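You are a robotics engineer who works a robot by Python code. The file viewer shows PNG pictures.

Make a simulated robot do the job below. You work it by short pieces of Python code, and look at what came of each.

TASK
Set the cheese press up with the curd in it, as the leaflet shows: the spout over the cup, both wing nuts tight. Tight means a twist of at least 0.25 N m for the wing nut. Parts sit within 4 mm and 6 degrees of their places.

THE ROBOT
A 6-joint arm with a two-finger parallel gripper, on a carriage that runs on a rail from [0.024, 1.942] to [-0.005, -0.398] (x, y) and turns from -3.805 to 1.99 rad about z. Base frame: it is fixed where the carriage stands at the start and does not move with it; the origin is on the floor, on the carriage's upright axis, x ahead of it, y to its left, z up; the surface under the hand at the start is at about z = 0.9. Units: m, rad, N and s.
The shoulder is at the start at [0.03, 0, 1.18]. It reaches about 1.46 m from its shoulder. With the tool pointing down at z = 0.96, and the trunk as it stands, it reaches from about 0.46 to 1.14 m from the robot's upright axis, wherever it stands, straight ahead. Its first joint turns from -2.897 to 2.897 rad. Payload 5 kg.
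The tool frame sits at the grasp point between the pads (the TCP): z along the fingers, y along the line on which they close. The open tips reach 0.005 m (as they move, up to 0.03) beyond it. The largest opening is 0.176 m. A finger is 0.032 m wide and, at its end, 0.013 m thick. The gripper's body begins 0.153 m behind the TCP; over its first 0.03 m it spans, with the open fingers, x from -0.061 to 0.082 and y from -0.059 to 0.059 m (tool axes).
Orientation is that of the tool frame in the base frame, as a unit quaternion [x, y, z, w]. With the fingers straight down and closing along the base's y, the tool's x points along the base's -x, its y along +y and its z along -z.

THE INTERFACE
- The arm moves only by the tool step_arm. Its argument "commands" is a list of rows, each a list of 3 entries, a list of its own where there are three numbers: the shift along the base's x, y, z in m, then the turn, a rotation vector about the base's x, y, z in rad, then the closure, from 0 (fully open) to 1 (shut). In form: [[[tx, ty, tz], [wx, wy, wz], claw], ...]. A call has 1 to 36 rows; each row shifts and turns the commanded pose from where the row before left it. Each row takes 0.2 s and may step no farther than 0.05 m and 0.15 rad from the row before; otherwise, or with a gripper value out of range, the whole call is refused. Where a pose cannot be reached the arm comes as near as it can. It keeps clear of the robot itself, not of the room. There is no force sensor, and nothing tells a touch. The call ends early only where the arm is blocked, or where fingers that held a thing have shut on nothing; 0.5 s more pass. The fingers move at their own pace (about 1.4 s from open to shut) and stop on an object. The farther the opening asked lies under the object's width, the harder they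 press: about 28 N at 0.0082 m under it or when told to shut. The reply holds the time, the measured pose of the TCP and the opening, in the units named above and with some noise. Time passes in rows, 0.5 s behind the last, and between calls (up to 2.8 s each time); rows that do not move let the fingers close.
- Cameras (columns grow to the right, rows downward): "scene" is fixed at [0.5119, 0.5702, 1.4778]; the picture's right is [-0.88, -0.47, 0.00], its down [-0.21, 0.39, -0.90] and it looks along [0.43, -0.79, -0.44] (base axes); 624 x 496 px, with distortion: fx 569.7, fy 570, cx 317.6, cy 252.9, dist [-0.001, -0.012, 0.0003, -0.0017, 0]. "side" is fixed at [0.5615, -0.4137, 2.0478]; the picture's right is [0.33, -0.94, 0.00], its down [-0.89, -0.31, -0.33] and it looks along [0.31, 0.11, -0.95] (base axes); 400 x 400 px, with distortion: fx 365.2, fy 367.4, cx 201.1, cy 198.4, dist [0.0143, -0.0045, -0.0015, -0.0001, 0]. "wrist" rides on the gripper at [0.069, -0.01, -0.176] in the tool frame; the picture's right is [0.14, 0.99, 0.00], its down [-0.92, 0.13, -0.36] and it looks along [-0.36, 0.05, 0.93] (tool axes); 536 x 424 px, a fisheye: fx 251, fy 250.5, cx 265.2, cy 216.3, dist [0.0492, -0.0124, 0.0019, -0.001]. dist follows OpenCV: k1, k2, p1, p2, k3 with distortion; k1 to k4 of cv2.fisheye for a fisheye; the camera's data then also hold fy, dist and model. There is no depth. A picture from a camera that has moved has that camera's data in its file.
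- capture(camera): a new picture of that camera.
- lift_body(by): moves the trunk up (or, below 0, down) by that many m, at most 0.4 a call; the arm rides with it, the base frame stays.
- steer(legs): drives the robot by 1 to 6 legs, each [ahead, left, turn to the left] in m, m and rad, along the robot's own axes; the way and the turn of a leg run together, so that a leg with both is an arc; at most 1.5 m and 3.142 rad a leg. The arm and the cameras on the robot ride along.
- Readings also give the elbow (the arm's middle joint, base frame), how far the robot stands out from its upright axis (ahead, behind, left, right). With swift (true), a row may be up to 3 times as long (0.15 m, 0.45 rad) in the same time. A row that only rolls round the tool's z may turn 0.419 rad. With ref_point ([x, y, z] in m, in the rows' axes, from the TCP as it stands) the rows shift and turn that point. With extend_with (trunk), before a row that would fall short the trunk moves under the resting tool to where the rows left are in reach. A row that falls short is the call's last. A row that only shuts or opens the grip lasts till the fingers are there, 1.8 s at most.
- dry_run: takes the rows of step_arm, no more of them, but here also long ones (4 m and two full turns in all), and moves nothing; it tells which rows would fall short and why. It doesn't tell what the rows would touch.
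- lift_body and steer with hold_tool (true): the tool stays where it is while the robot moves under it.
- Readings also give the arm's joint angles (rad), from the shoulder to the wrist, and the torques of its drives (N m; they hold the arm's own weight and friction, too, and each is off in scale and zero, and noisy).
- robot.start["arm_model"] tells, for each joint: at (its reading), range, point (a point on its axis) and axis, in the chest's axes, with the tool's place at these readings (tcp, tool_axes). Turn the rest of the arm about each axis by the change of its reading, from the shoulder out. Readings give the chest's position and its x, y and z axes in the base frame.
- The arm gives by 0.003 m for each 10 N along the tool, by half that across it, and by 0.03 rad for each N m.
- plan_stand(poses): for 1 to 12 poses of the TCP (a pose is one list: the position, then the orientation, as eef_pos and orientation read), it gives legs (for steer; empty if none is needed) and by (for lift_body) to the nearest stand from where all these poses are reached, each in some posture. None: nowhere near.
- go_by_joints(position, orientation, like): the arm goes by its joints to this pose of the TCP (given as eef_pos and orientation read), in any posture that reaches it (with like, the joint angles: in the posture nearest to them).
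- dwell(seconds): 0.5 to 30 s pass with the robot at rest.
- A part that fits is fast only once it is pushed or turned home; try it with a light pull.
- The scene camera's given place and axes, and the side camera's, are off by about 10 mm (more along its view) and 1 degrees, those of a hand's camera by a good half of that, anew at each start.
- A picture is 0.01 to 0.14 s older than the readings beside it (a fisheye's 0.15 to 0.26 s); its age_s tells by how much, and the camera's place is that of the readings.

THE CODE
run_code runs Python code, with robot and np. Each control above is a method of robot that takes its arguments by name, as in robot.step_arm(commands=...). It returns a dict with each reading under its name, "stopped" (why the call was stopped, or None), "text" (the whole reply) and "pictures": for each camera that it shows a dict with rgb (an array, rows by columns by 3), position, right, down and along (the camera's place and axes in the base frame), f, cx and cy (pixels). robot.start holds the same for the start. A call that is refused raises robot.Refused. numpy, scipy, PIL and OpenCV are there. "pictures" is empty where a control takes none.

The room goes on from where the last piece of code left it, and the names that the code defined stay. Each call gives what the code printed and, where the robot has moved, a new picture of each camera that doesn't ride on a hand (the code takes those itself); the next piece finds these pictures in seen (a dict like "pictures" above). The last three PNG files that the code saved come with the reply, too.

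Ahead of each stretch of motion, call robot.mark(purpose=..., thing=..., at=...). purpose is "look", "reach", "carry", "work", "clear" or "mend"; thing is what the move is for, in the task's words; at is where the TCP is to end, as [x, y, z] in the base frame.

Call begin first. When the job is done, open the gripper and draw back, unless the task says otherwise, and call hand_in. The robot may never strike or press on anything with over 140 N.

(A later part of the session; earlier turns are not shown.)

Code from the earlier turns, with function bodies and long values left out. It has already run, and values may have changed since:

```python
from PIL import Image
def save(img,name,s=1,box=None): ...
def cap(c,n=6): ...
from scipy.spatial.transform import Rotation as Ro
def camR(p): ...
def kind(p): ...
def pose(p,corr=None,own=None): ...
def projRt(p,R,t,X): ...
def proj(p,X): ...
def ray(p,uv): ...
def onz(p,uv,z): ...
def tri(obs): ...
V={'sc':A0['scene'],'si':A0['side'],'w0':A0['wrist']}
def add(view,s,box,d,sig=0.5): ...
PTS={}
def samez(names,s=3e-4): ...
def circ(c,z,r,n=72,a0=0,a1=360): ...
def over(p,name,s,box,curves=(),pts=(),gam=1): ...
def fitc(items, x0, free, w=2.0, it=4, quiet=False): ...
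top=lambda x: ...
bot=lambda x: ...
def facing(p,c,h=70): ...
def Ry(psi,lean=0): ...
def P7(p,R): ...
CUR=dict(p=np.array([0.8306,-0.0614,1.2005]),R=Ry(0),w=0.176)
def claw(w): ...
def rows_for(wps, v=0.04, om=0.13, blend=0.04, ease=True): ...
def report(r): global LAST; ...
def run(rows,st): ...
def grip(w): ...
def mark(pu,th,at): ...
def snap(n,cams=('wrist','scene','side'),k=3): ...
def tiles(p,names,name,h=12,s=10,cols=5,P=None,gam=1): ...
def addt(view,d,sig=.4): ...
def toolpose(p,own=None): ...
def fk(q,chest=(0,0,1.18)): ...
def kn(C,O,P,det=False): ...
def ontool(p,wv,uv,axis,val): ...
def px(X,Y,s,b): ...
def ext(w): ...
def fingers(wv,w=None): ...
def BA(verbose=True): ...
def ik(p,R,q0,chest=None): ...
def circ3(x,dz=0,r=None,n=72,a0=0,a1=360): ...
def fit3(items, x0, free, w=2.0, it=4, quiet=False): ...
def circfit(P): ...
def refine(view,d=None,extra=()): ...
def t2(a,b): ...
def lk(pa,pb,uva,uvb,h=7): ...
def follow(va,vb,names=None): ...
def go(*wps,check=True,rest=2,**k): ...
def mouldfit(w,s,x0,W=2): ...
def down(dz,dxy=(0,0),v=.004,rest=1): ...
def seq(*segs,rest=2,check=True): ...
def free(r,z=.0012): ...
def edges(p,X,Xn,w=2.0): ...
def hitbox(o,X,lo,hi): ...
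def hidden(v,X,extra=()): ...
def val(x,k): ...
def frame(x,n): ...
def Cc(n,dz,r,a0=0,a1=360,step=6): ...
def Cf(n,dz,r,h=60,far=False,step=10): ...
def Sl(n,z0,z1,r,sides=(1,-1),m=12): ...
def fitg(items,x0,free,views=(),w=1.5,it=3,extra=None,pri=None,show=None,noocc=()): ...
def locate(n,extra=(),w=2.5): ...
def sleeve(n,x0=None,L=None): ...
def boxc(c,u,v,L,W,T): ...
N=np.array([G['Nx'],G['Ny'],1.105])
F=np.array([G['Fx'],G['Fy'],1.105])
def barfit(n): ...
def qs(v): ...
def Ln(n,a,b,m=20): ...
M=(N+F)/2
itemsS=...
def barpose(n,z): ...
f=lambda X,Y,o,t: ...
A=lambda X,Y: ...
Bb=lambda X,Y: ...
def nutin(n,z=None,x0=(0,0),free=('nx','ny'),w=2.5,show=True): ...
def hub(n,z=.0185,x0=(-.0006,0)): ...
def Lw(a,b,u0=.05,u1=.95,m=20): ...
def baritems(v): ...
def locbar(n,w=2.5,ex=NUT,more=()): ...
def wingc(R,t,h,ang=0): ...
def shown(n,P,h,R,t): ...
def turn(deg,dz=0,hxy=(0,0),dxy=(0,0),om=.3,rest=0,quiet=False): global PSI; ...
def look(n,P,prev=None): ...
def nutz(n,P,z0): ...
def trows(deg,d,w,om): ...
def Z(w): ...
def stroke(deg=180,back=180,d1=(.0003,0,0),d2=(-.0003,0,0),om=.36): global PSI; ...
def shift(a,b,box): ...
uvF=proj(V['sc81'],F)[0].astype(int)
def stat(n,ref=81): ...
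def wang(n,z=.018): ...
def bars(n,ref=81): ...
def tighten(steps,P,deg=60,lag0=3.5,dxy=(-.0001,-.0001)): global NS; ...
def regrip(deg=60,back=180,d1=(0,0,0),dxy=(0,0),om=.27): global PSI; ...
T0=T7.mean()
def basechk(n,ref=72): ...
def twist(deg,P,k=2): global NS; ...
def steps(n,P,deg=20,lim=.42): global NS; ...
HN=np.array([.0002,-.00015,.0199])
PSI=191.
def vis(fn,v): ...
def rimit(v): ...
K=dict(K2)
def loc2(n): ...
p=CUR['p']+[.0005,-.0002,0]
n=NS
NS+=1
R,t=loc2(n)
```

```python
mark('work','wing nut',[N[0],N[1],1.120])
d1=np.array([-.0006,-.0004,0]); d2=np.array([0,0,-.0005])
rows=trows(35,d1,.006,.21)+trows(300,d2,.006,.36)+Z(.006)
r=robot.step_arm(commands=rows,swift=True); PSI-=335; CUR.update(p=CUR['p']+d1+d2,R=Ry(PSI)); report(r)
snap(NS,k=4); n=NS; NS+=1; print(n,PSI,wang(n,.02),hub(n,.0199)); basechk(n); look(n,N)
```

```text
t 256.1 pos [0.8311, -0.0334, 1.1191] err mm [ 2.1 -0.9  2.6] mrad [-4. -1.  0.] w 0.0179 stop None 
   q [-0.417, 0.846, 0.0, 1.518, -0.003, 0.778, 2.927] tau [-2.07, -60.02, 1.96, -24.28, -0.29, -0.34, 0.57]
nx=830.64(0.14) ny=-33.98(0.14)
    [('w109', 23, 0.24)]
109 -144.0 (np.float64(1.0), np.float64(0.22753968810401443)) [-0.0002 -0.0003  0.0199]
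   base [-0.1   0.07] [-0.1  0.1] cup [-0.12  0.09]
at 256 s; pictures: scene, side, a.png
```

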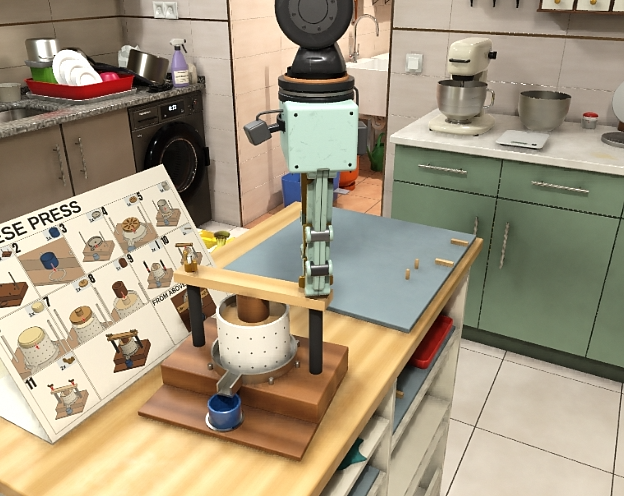

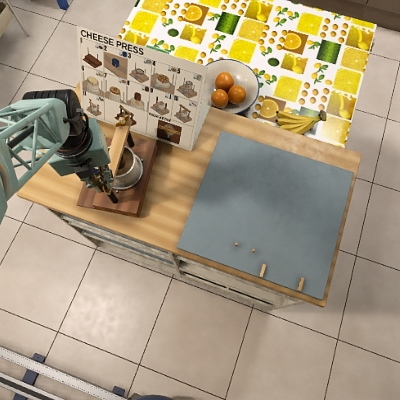

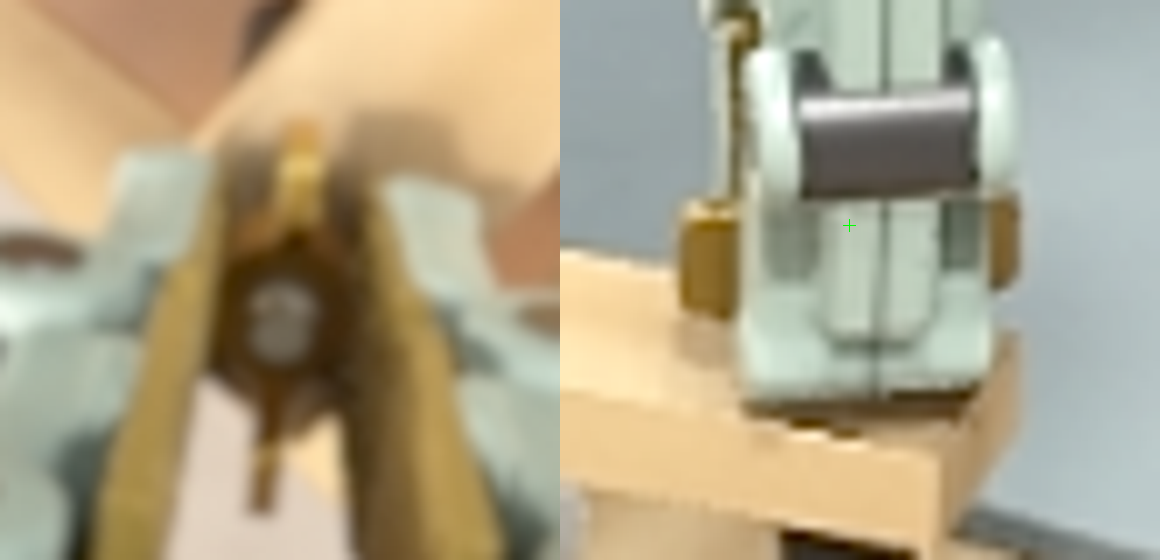

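```python
def rewind(deg,d1=(0,0,0)):
    global PSI,NS
    mark('reach','wing nut',np.array(LAST['eef_pos'])+d1)
    rows=Z(.026)+[[list(map(float,d1)),[0,0,0],claw(.064)]]+Z(.064)+trows(-deg,(0,0,0),.064,.42)
    r=robot.step_arm(commands=rows,swift=True); PSI+=deg; CUR.update(p=CUR['p']+d1,R=Ry(PSI),w=.064); report(r)
    snap(NS,k=5); NS+=1; return NS-1
def onward(back,deg,d1=(0,0,0),d2=(0,0,0),om=.36):
    global PSI,NS
    d2=np.array(d2)+[0,0,-.00125*deg/360]
    mark('work','wing nut',np.array(LAST['eef_pos'])+d1+d2)
    rows=(trows(-back,d1,.064,.42)+Z(.064) if back else [])+Z(.006)+trows(deg,d2,.006,om)+Z(.006)
    r=robot.step_arm(commands=rows,swift=True); PSI+=back-deg; CUR.update(p=CUR['p']+d1+d2,R=Ry(PSI),w=.006); report(r)
    if r['stopped']: print(r['text'])
    snap(NS,k=4); NS+=1; return NS-1
n=rewind(262,(0,0,.0005))
print(nutz(n,N+[.0002,0,0],1.0992),hub(n,.0203)); look(n,N)
```

```text
t 260.7 pos [0.8304, -0.033, 1.1179] err mm [ 1.4 -0.5  0.9] mrad [1. 2. 9.] w 0.064 stop None 
   q [-0.415, 0.846, 0.0, 1.52, 0.002, 0.775, -1.66] tau [-0.84, -61.35, 1.88, -23.72, -0.09, -0.61, 0.46]
nz=1098.88(0.31)
    [('sc110', 7, 0.16)]
nz=1097.03(0.27)
    [('sc110', 12, 0.25)]
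nx=829.16(0.08) ny=-32.51(0.09)
    [('w110', 46, 0.16)]
(np.float64(1.09888153641205), np.float64(1.0970304208181523)) [-0.0009 -0.001   0.0203]
at 261 s; pictures: scene, side, a.png
```

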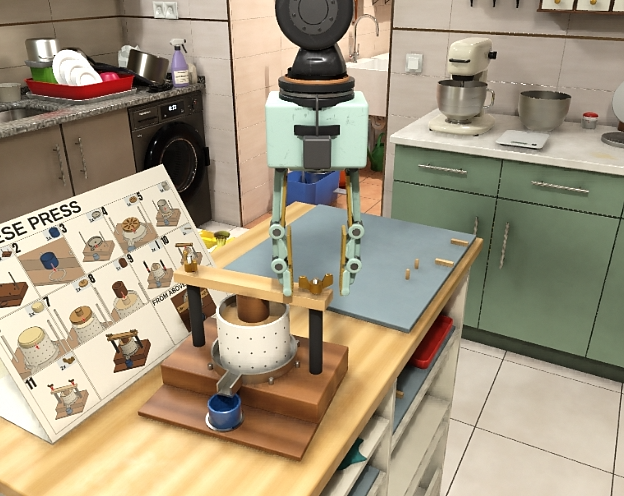

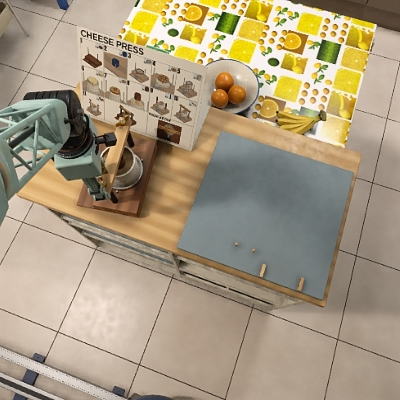

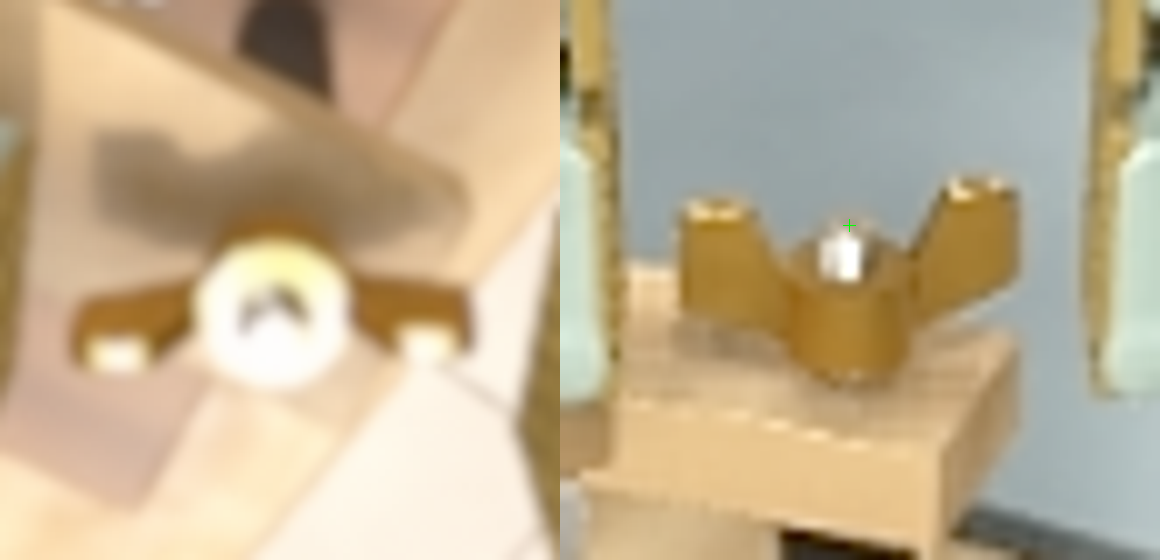

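```python
print(robot.dry_run(commands=[[[0,0,0],[0,0,np.radians(75.5)],claw(.064)],[[0,0,0],[0,0,-np.radians(169)],claw(.064)],[[0,0,0],[0,0,-np.radians(169.5)],claw(.064)]])['text'])
n=onward(75.5,338.5,(.0004,.0007,0),(-.0001,-.0003,.0003)); print(n,PSI,wang(n,.02),hub(n,.0199)); basechk(n); look(n,N)
```

```text
every row is in reach
t 266.9 pos [0.8315, -0.0336, 1.1168] err mm [ 2.2 -1.5  0.7] mrad [-2. -1.  0.] w 0.0168 stop None 
   q [-0.417, 0.848, 0.0, 1.517, -0.002, 0.775, 2.943] tau [0.03, -60.75, 2.71, -25.85, 0.01, -0.49, 0.06]
nx=831.13(0.12) ny=-34.23(0.19)
    [('w111', 21, 0.21)]
111 -145.0 (np.float64(23.0), np.float64(0.16256321760178633)) [-0.0013  0.0001  0.0199]
   base [-0.09  0.14] [-0.1  0.1] cup [-0.15  0.11]
at 267 s; pictures: scene, side, a.png
```

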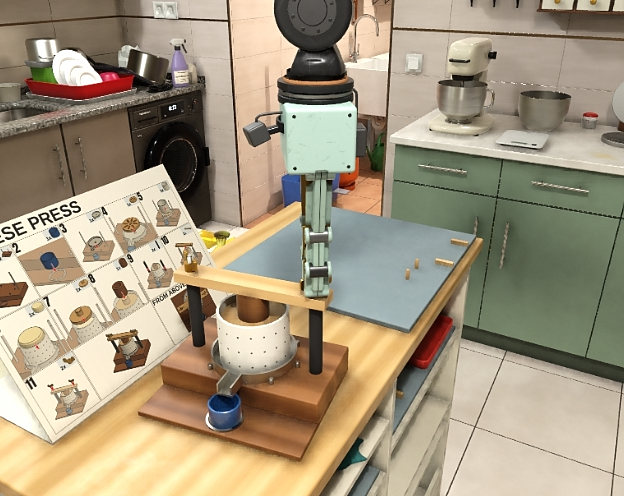

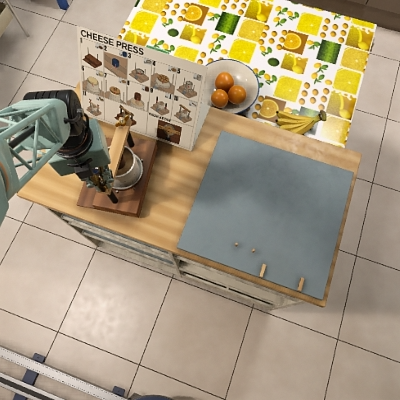

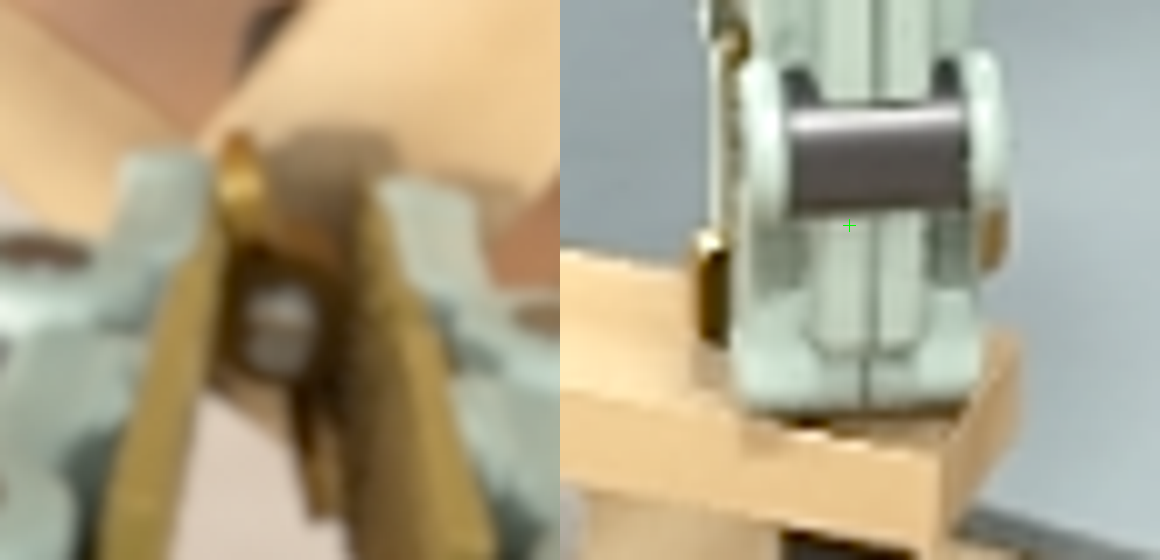

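```python
r=regrip(225,225,(0,0,.0008),om=.36); snap(NS); n=NS; NS+=1; print(PSI); look(n,N); Image.open('a.png').save('b.png')
if abs(r['grip_width']-.017)<.0012 and r['joint torques'][6]<.75:
    n=rewind(263,(0,0,.0008)); print(nutz(n,N+[.0002,0,0],1.097),hub(n,.0203)); look(n,N)
```

```text
t 274.9 pos [0.8299, -0.0333, 1.1158] err mm [ 0.6 -1.2 -0.3] mrad [-5.  3.  3.] w 0.0168 stop None 
   q [-0.417, 0.852, 0.0, 1.513, -0.007, 0.782, 2.944] tau [-3.25, -64.51, 1.46, -28.24, 0.26, -2.12, 0.17]
-145.0
t 280.0 pos [0.8316, -0.0337, 1.1172] err mm [ 2.3 -1.6  0.3] mrad [3. 1. 7.] w 0.0642 stop None 
   q [-0.415, 0.848, 0.0, 1.517, 0.003, 0.777, -1.658] tau [0.52, -62.62, 4.65, -23.62, -0.24, -0.72, 0.25]
nz=1096.79(0.36)
    [('sc113', 6, 0.17)]
nz=1097.30(0.21)
    [('sc113', 13, 0.14)]
nx=829.93(0.08) ny=-32.86(0.08)
    [('w113', 46, 0.15)]
(np.float64(1.0967925365910263), np.float64(1.0973032669777296)) [-0.0009  0.0006  0.0203]
at 280 s; pictures: scene, side, b.png, a.png
```

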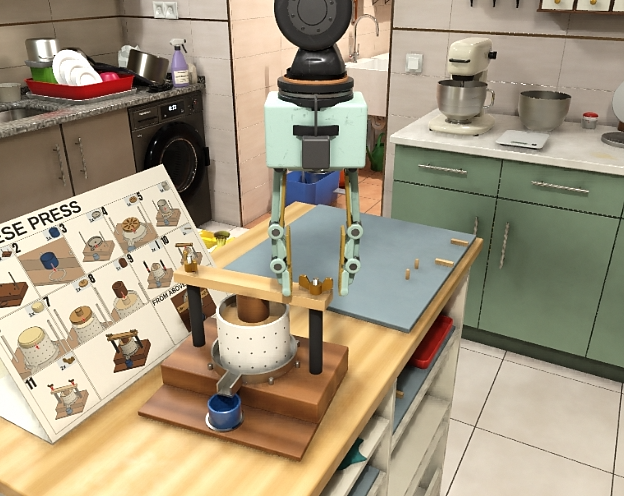

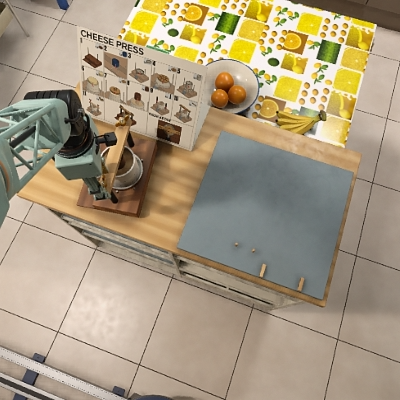

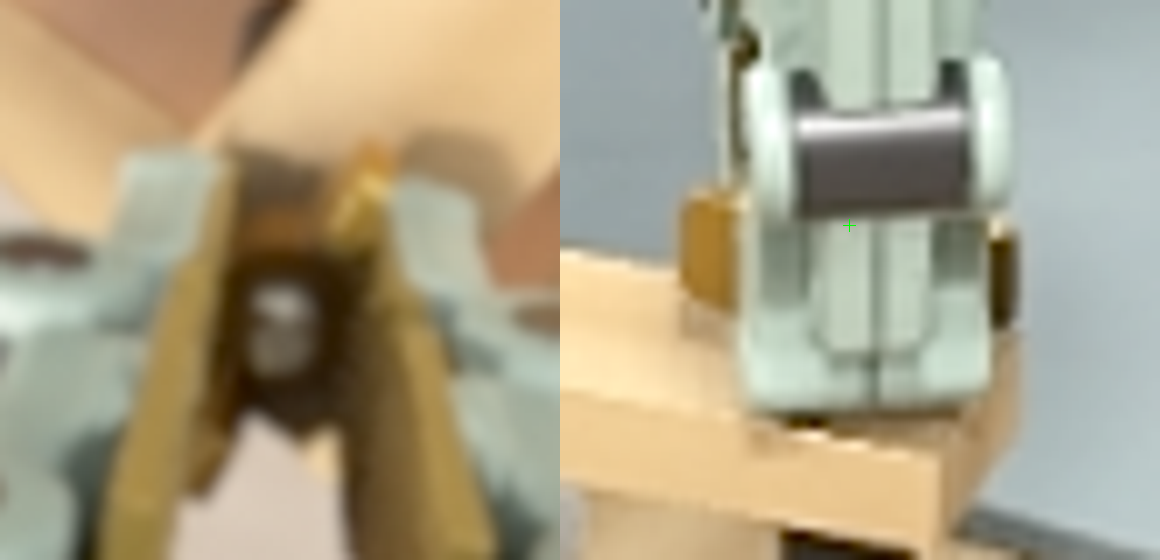

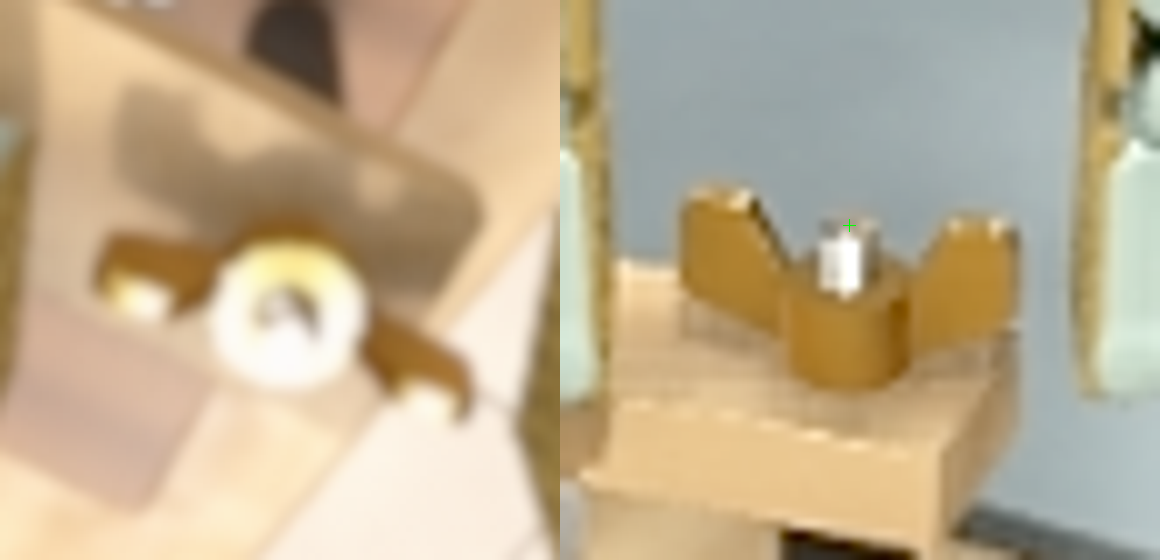

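```python
n=onward(75,338,(-.0007,.0001,0),(0,-.0002,.0003)); print(n,PSI,wang(n,.021)); basechk(n); look(n,N); Image.open('a.png').save('b.png')
if LAST['joint torques'][6]<.8 and LAST['grip_width']<.0185:
    n=rewind(263,(0,0,.0007)); print(nutz(n,N+[.0002,0,0],1.0958),hub(n,.0215)); look(n,N)
```

```text
t 286.3 pos [0.8311, -0.0336, 1.116] err mm [ 2.5 -1.4 -0.1] mrad [-4. -1.  5.] w 0.0178 stop None 
   q [-0.419, 0.848, 0.0, 1.52, -0.005, 0.773, 2.944] tau [-3.34, -61.74, 3.01, -23.47, 1.01, -0.73, 0.03]
114 -145.0 (np.float64(1.5), np.float64(0.26090460543372684))
   base [-0.06  0.08] [-0.1  0.1] cup [-0.18  0.15]
t 290.9 pos [0.8307, -0.0329, 1.1161] err mm [ 2.1 -0.7 -0.7] mrad [-0. -0. 10.] w 0.064 stop None 
   q [-0.417, 0.85, 0.0, 1.518, 0.0, 0.775, -1.656] tau [-1.34, -62.95, 3.75, -24.58, -0.32, -0.52, 0.9]
nz=1095.62(0.34)
    [('sc115', 7, 0.19)]
nz=1096.33(0.19)
    [('sc115', 13, 0.06)]
nx=829.89(0.08) ny=-31.96(0.09)
    [('w115', 46, 0.15)]
(np.float64(1.0956166103556468), np.float64(1.0963296093747947)) [-0.001   0.0002  0.0215]
at 291 s; pictures: scene, side, b.png, a.png
```

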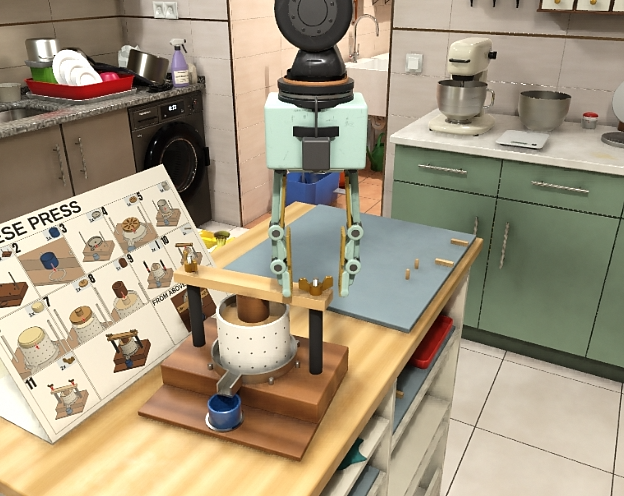

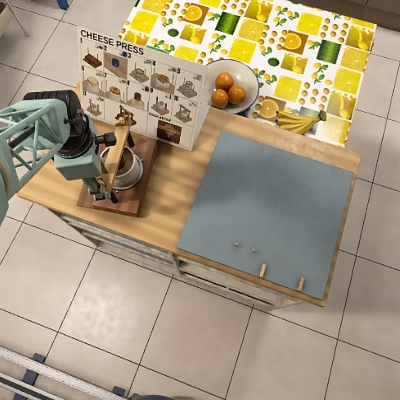

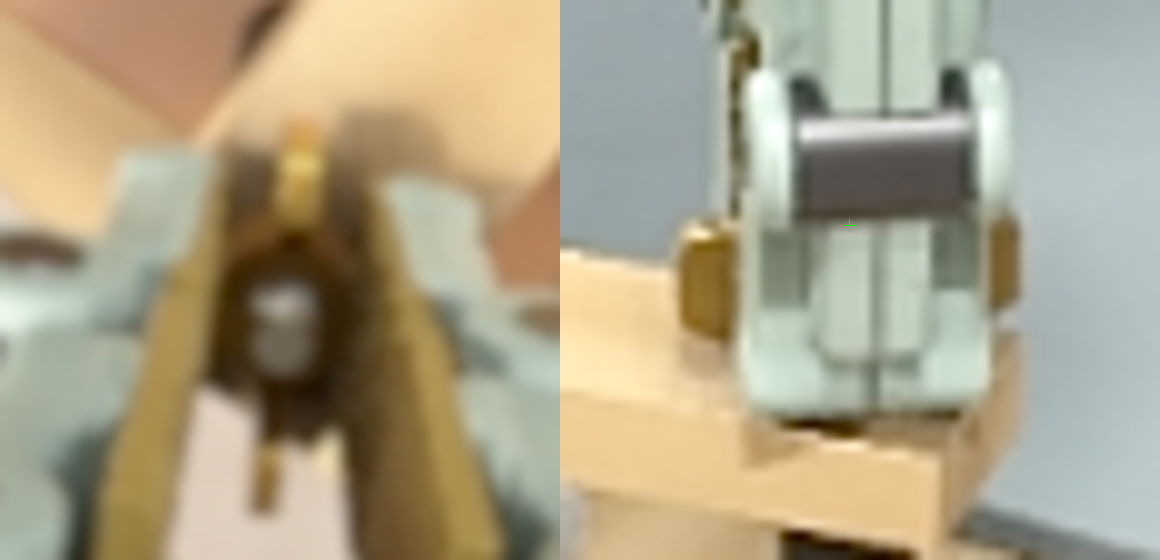

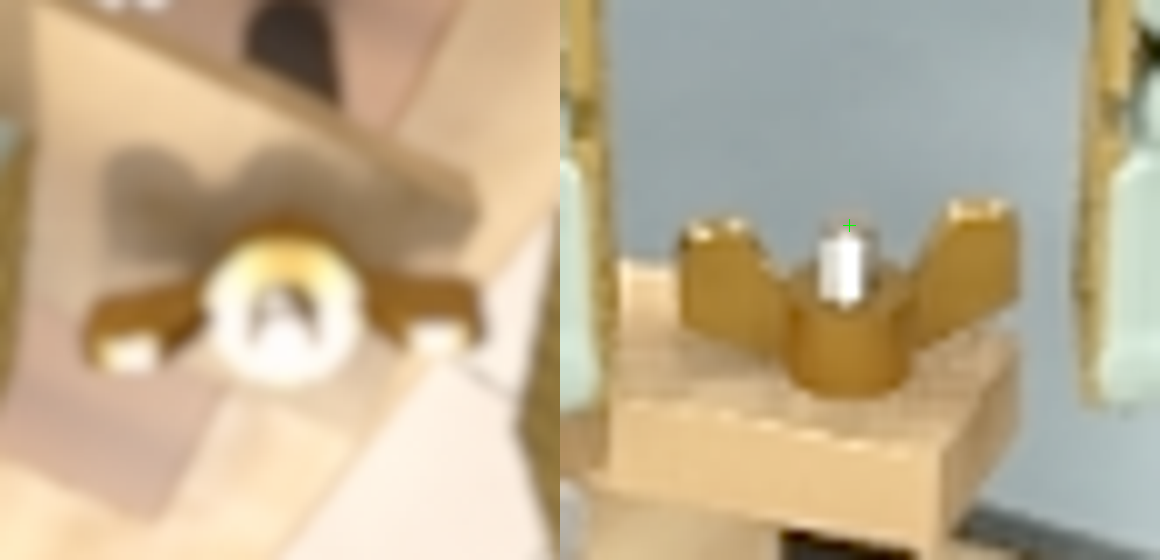

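```python
n=onward(75.5,140,(-.0003,.0001,.0003),(0,0,.0002),om=.3); print(n,PSI); look(n,N)
def steps(n,P,deg=20,lim=.40,e0=.005):
    global NS
    for i in range(n):
        mark('work','wing nut',LAST['eef_pos'])
        r=turn(deg,.00125*deg/360,om=.14,rest=0)
        e=(Ro.from_quat(r['orientation'])*CUR['R'].inv()).as_rotvec()[2]-e0
        if r['joint torques'][6]-T0>lim or r['grip_width']>.0171 or e>.012: break
    snap(NS); NS+=1; basechk(NS-1); look(NS-1,P,NS-2); print(PSI)
if LAST['joint torques'][6]<.75 and LAST['grip_width']<.0171: steps(5,N)
```

```text
t 294.9 pos [0.8304, -0.0317, 1.1158] err mm [ 2.1  0.4 -1. ] mrad [-1. -7. -0.] w 0.0168 stop None 
   q [-0.419, 0.848, 0.0, 1.52, -0.003, 0.768, -0.518] tau [-3.32, -62.3, 2.82, -22.22, 0.36, 2.05, 0.39]
116 53.5
t 295.9 pos [0.8305, -0.0321, 1.1158] err mm [ 2.2  0.  -0.9] mrad [ 2. -8. -3.] w 0.0168 stop None 
   q [-0.417, 0.846, 0.0, 1.525, -0.003, 0.761, -0.166] tau [-3.78, -64.22, 2.39, -21.48, 0.35, 1.42, 0.33]
t 296.8 pos [0.8324, -0.0335, 1.1157] err mm [ 4.1 -1.4 -0.9] mrad [-1. -6. -3.] w 0.0168 stop None 
   q [-0.419, 0.848, 0.0, 1.522, -0.007, 0.766, 0.187] tau [-3.71, -64.49, 1.13, -21.14, 0.82, 1.86, 0.23]
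t 297.7 pos [0.8323, -0.0339, 1.1157] err mm [ 4.  -1.8 -0.9] mrad [  1. -10.  -3.] w 0.0168 stop None 
   q [-0.417, 0.846, 0.0, 1.527, -0.005, 0.759, 0.532] tau [-3.14, -60.96, 2.34, -20.71, 0.86, 2.8, 0.05]
t 298.6 pos [0.8305, -0.0332, 1.1162] err mm [ 2.2 -1.1 -0.3] mrad [-3. -5.  7.] w 0.0172 stop None 
   q [-0.417, 0.848, 0.0, 1.52, -0.007, 0.771, 0.871] tau [-5.9, -64.39, 4.13, -25.48, 0.98, 1.21, 0.47]
   base [-0.05  0.08] [-0.1  0.1] cup [-0.16  0.15]
-26.5
at 299 s; pictures: scene, side, a.png
```

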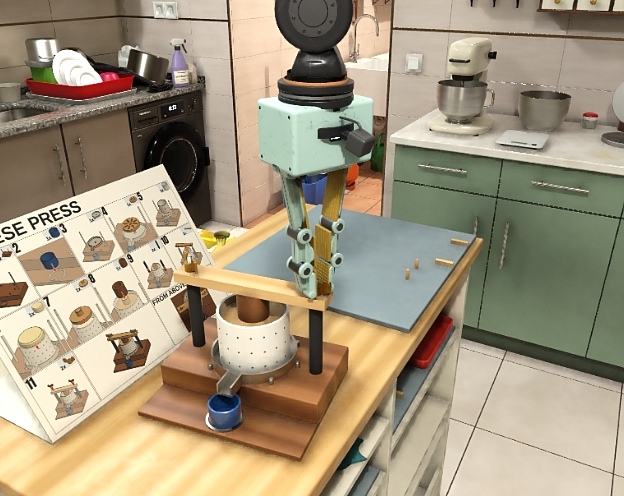

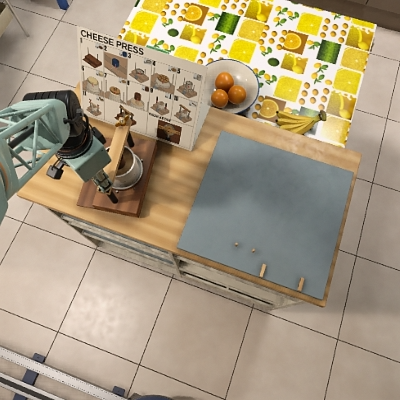

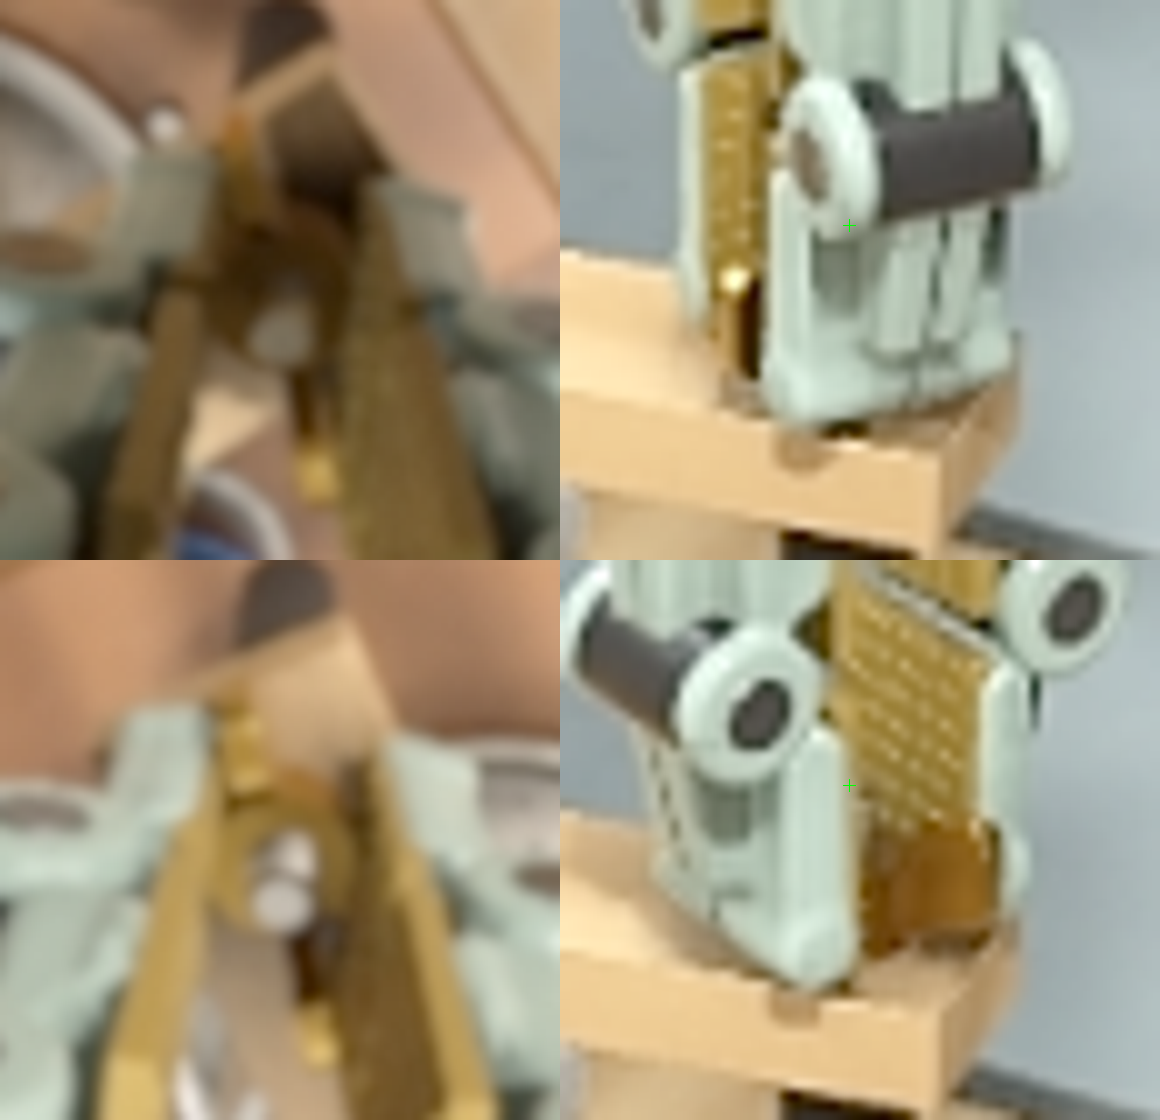

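```python
mark('work','wing nut',LAST['eef_pos'])
r=turn(18,0,dxy=(.0006,-.0003),om=.08,rest=1); ts=[r['joint torques'][6]]
for i in range(2): r=robot.dwell(seconds=.5); report(r); ts.append(r['joint torques'][6])
print('twist ~ %.2f'%(np.mean(ts)-T0)); snap(NS); basechk(NS); look(NS,N,NS-1); NS+=1
```

```text
t 299.7 pos [0.8303, -0.0333, 1.1162] err mm [ 1.4 -0.9 -0.3] mrad [-4. -5. 17.] w 0.0172 stop None 
   q [-0.417, 0.848, 0.0, 1.52, -0.009, 0.771, 1.18] tau [-1.74, -62.4, 3.2, -22.92, 0.98, 0.67, 0.86]
t 300.2 pos [0.8303, -0.0333, 1.1162] err mm [ 1.4 -0.9 -0.3] mrad [-3. -3. 14.] w 0.0172 stop None 
   q [-0.417, 0.848, 0.0, 1.52, -0.009, 0.771, 1.183] tau [-0.97, -64.73, 2.13, -24.78, 0.47, 0.73, 0.75]
t 300.7 pos [0.8303, -0.0333, 1.1162] err mm [ 1.4 -0.9 -0.3] mrad [-7. -6. 10.] w 0.0172 stop None 
   q [-0.419, 0.848, 0.0, 1.52, -0.009, 0.771, 1.185] tau [-1.08, -62.52, 3.01, -24.51, 0.57, 0.29, 0.75]
twist ~ 0.41
   base [-0.09  0.22] [-0.1   0.09] cup [-0.17  0.15]
at 301 s; pictures: scene, side, a.png
```

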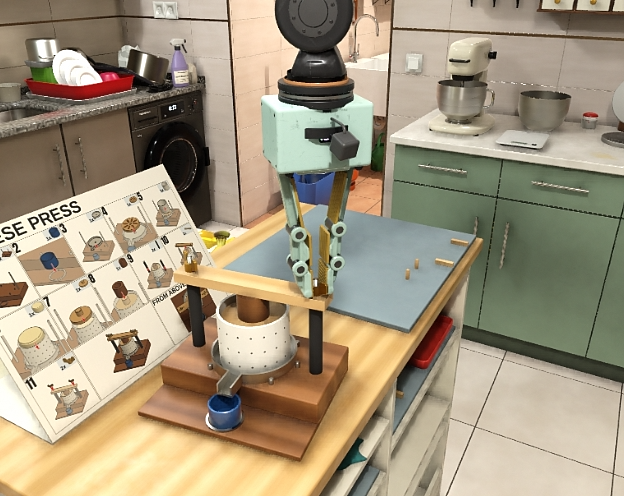

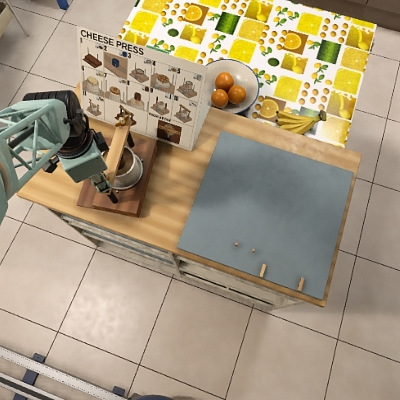

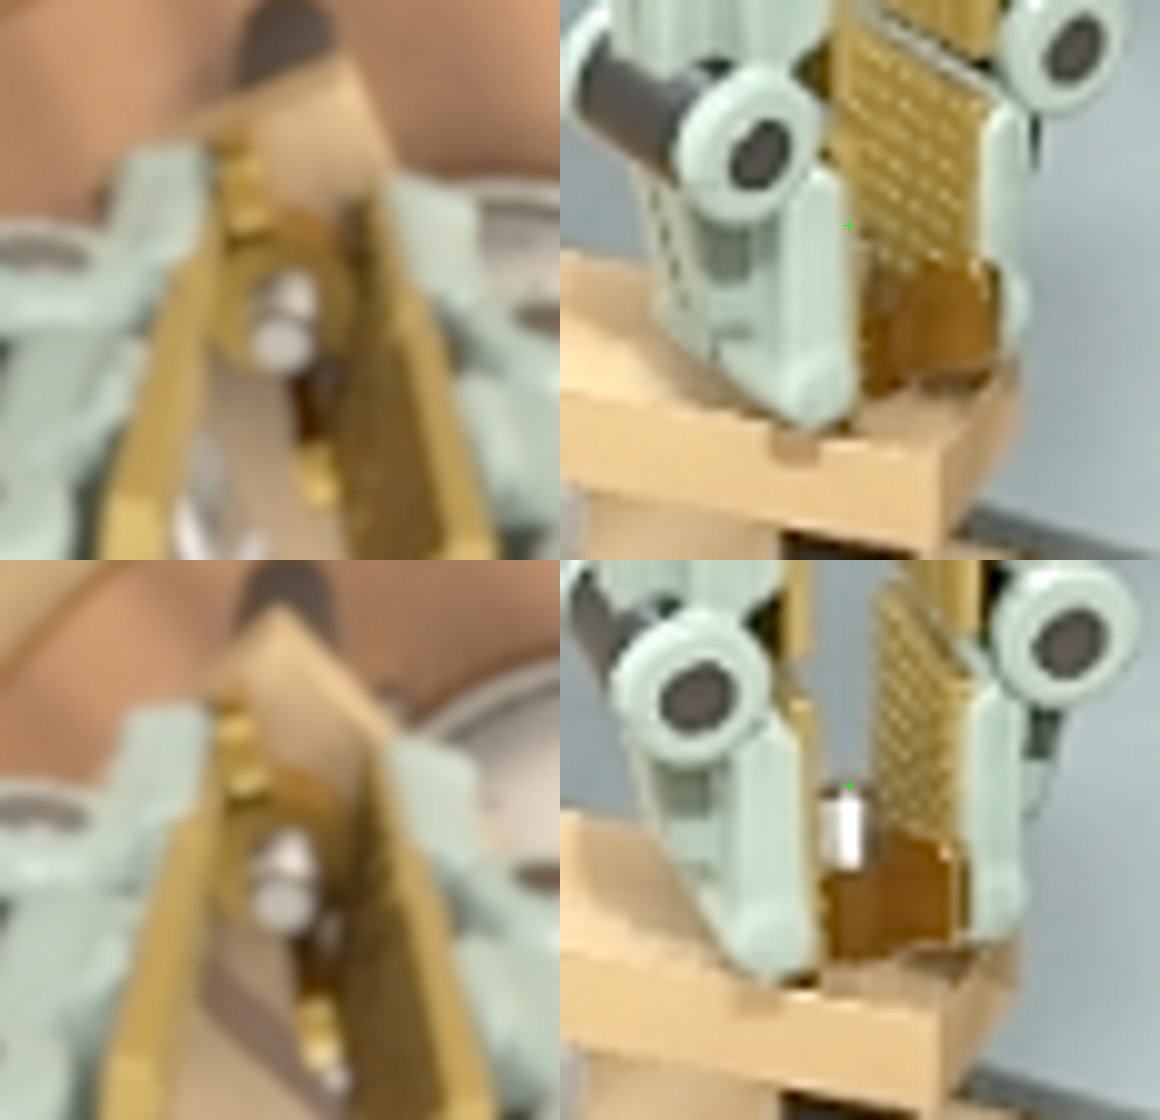

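```python
mark('work','wing nut',LAST['eef_pos'])
r=turn(6,0,om=.06,rest=1); ts=[r['joint torques'][6]]
r=robot.dwell(seconds=.5); report(r); ts.append(r['joint torques'][6]); print('twist ~ %.2f'%(np.mean(ts)-T0))
if np.mean(ts)-T0>.3:
    g=np.array([0.80,-0.17,1.25]); mark('clear','wing nut',g)
    grip(.045)
    r=go((CUR['p']+[0,0,.08],None,None),(g,None,.07),v=.035)
snap(NS,k=5); n=NS; NS+=1; basechk(n); print(n)
save(V['sc%d'%n]['rgb'],'a.png',4.5,(120,220,370,470)); save(V['w%d'%n]['rgb'],'b.png',2); save(V['si%d'%n]['rgb'],'c.png',6,(60,90,200,230))
```

```text
t 301.4 pos [0.8302, -0.0333, 1.1162] err mm [ 1.3 -0.9 -0.3] mrad [-4. -5. 26.] w 0.0175 stop None 
   q [-0.417, 0.848, 0.0, 1.52, -0.007, 0.77, 1.276] tau [-2.64, -61.41, 1.66, -23.26, 0.94, 0.63, 0.98]
t 301.9 pos [0.8302, -0.0333, 1.1162] err mm [ 1.3 -0.9 -0.3] mrad [-3. -5. 19.] w 0.0175 stop None 
   q [-0.417, 0.848, 0.0, 1.52, -0.007, 0.77, 1.281] tau [-4.73, -61.85, 5.33, -23.34, 1.38, 0.85, 0.88]
twist ~ 0.55
t 302.6 pos [0.8304, -0.0335, 1.1161] err mm [ 1.5 -1.1 -0.4] mrad [ 2. -1.  3.] w 0.0452 stop None 
   q [-0.415, 0.848, 0.0, 1.522, 0.003, 0.77, 1.288] tau [-1.09, -59.66, 0.94, -25.98, 0.07, -0.09, 0.32]
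t 305.2 pos [0.7995, -0.1707, 1.2485] err mm [-0.5 -0.7 -1.5] mrad [ 0. -4.  1.] w 0.0706 stop None 
   q [-0.276, 0.628, 0.0, 1.662, -0.002, 0.848, 1.152] tau [-2.02, -54.03, 4.3, -26.11, -0.01, -0.49, 0.6]
   base [-0.1   0.24] [-0.09  0.1 ] cup [-0.17  0.15]
119
at 305 s; pictures: scene, side, a.png, b.png, c.png
```

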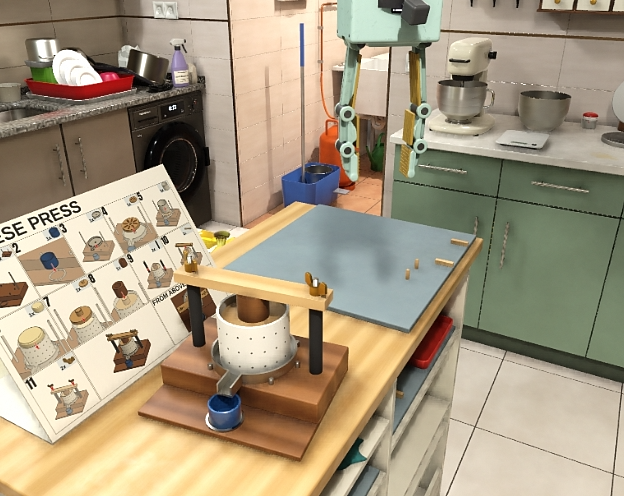

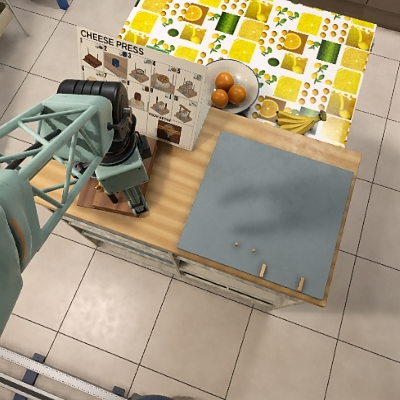

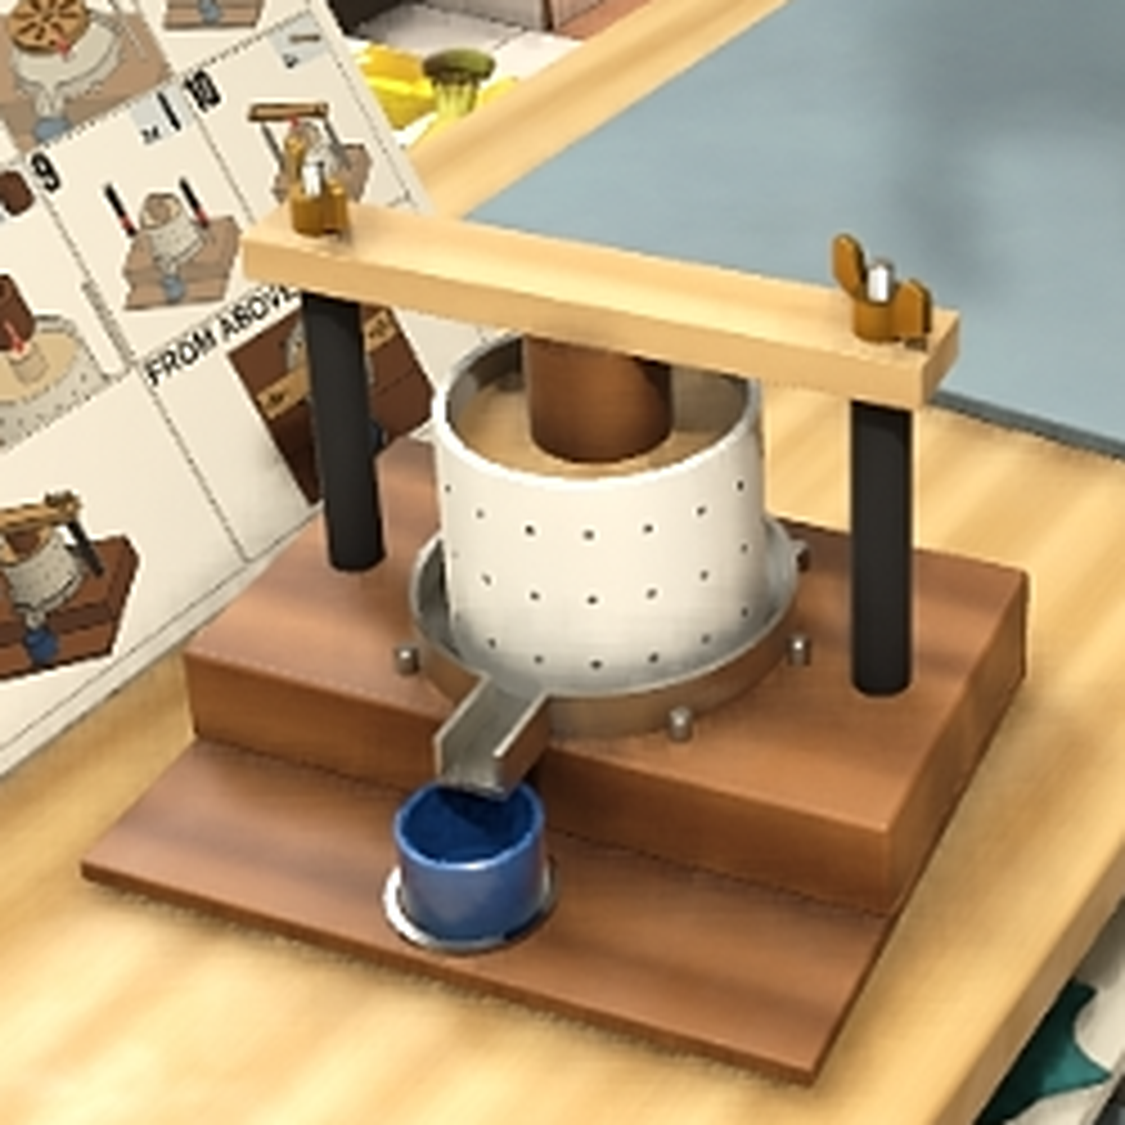

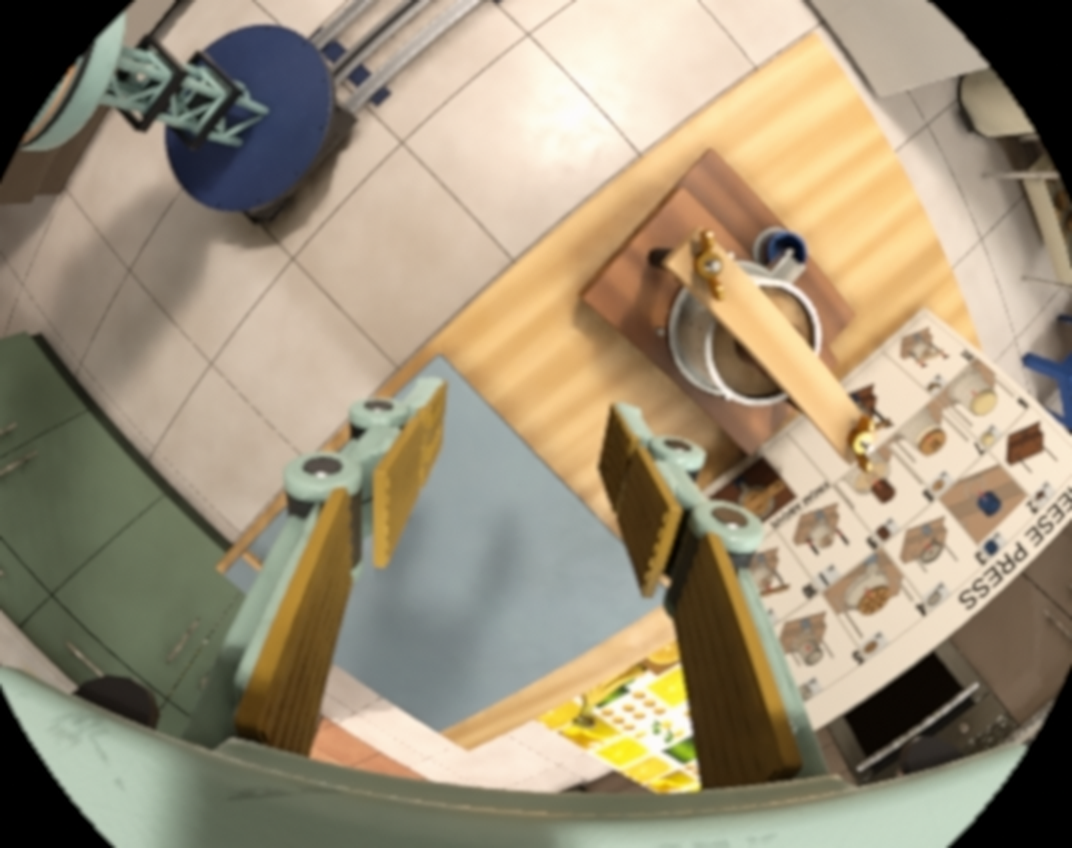

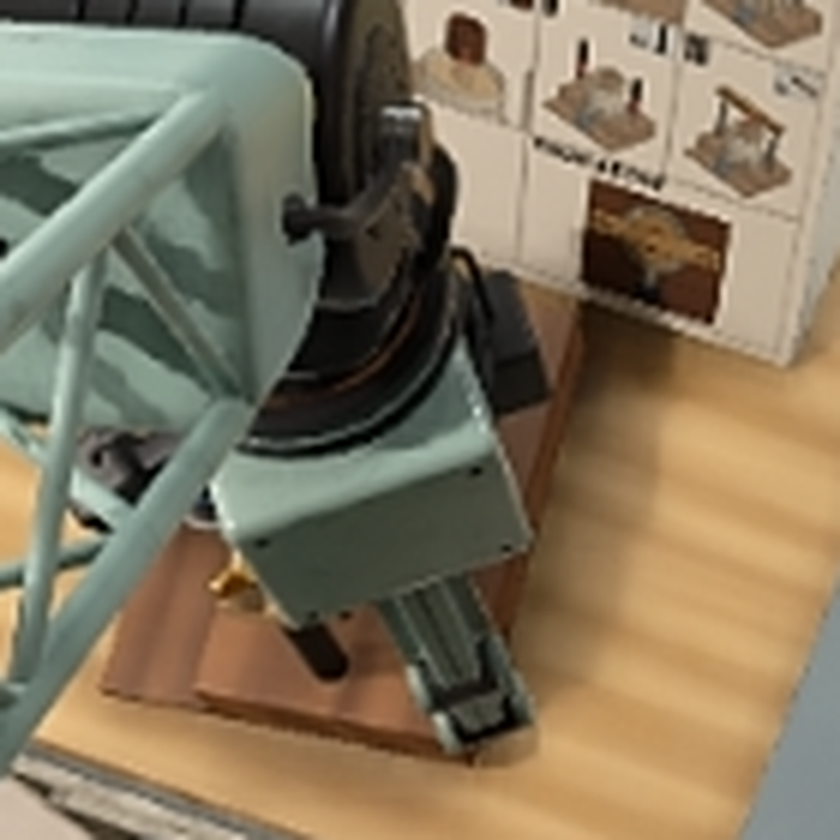

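```python
u,v=uvF
print('far nut since its release',shift('sc101','sc119',(u-8,v-12,u+9,v+14)).round(2))
print('cup',shift('sc104','sc119',(204,392,244,432)).round(2),'spout',shift('sc104','sc119',(214,368,246,396)).round(2),'mould',shift('sc72','sc119',(215,318,295,365)).round(2))
x=fitg([('sc119',f) for f in itemsS[:8]],K,['kx','kz','kry'],w=1.5)
print(nutz(119,N+[.0002,0,0],1.095),nutz(119,F,1.095))
ey=np.array([-np.sin(np.radians(7.585)),np.cos(np.radians(7.585)),0]); ex=np.array([ey[1],-ey[0],0]); c=np.array([M[0],M[1],.962])
cv=[np.array([c+ey*s+ex*o for s in np.linspace(.066,.1,10)]) for o in(-.012,0,.012)]
rg=dict(rx=PTS['ring'][0],ry=PTS['ring'][1],rz=.912)
cv+=[Cc('r',.028,.021,step=12)(rg,None)[0]]
a=over(V['w104'],None,10,(180,70,245,130),cv,[]); b=over(V['w100'],None,10,(215,48,280,108),cv,[])
Image.fromarray(np.hstack([a,b])).save('a.png')
Image.fromarray(np.hstack([over(V[k],None,12,(u-20,v-18,u+20,v+22)) for k in('sc100','sc101','sc119')])).save('b.png')
```

```text
far nut since its release [0.04 0.01]
cup [-0.11  0.11] spout [-0.07  0.13] mould [-0.03 -0.03]
kx=931.75(0.21) kz=1081.89(0.09) kry=-1.42(1.11)
    [('sc119', 18, 0.17), ('sc119', 20, 0.12), ('sc119', 19, 0.38), ('sc119', 18, 0.3), ('sc119', 18, 0.16), ('sc119', 16, 0.21), ('sc119', 8, 0.1), ('sc119', 6, 0.11)]
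nz=1094.98(0.44)
    [('sc119', 5, 0.3)]
nz=1095.46(0.20)
    [('sc119', 13, 0.1)]
nz=1095.23(0.32)
    [('sc119', 7, 0.16)]
nz=1095.69(0.22)
    [('sc119', 10, 0.09)]
(np.float64(1.094976878769912), np.float64(1.0954602188326508)) (np.float64(1.095225158543032), np.float64(1.0956856404830932))
at 305 s; pictures: a.png, b.png
```

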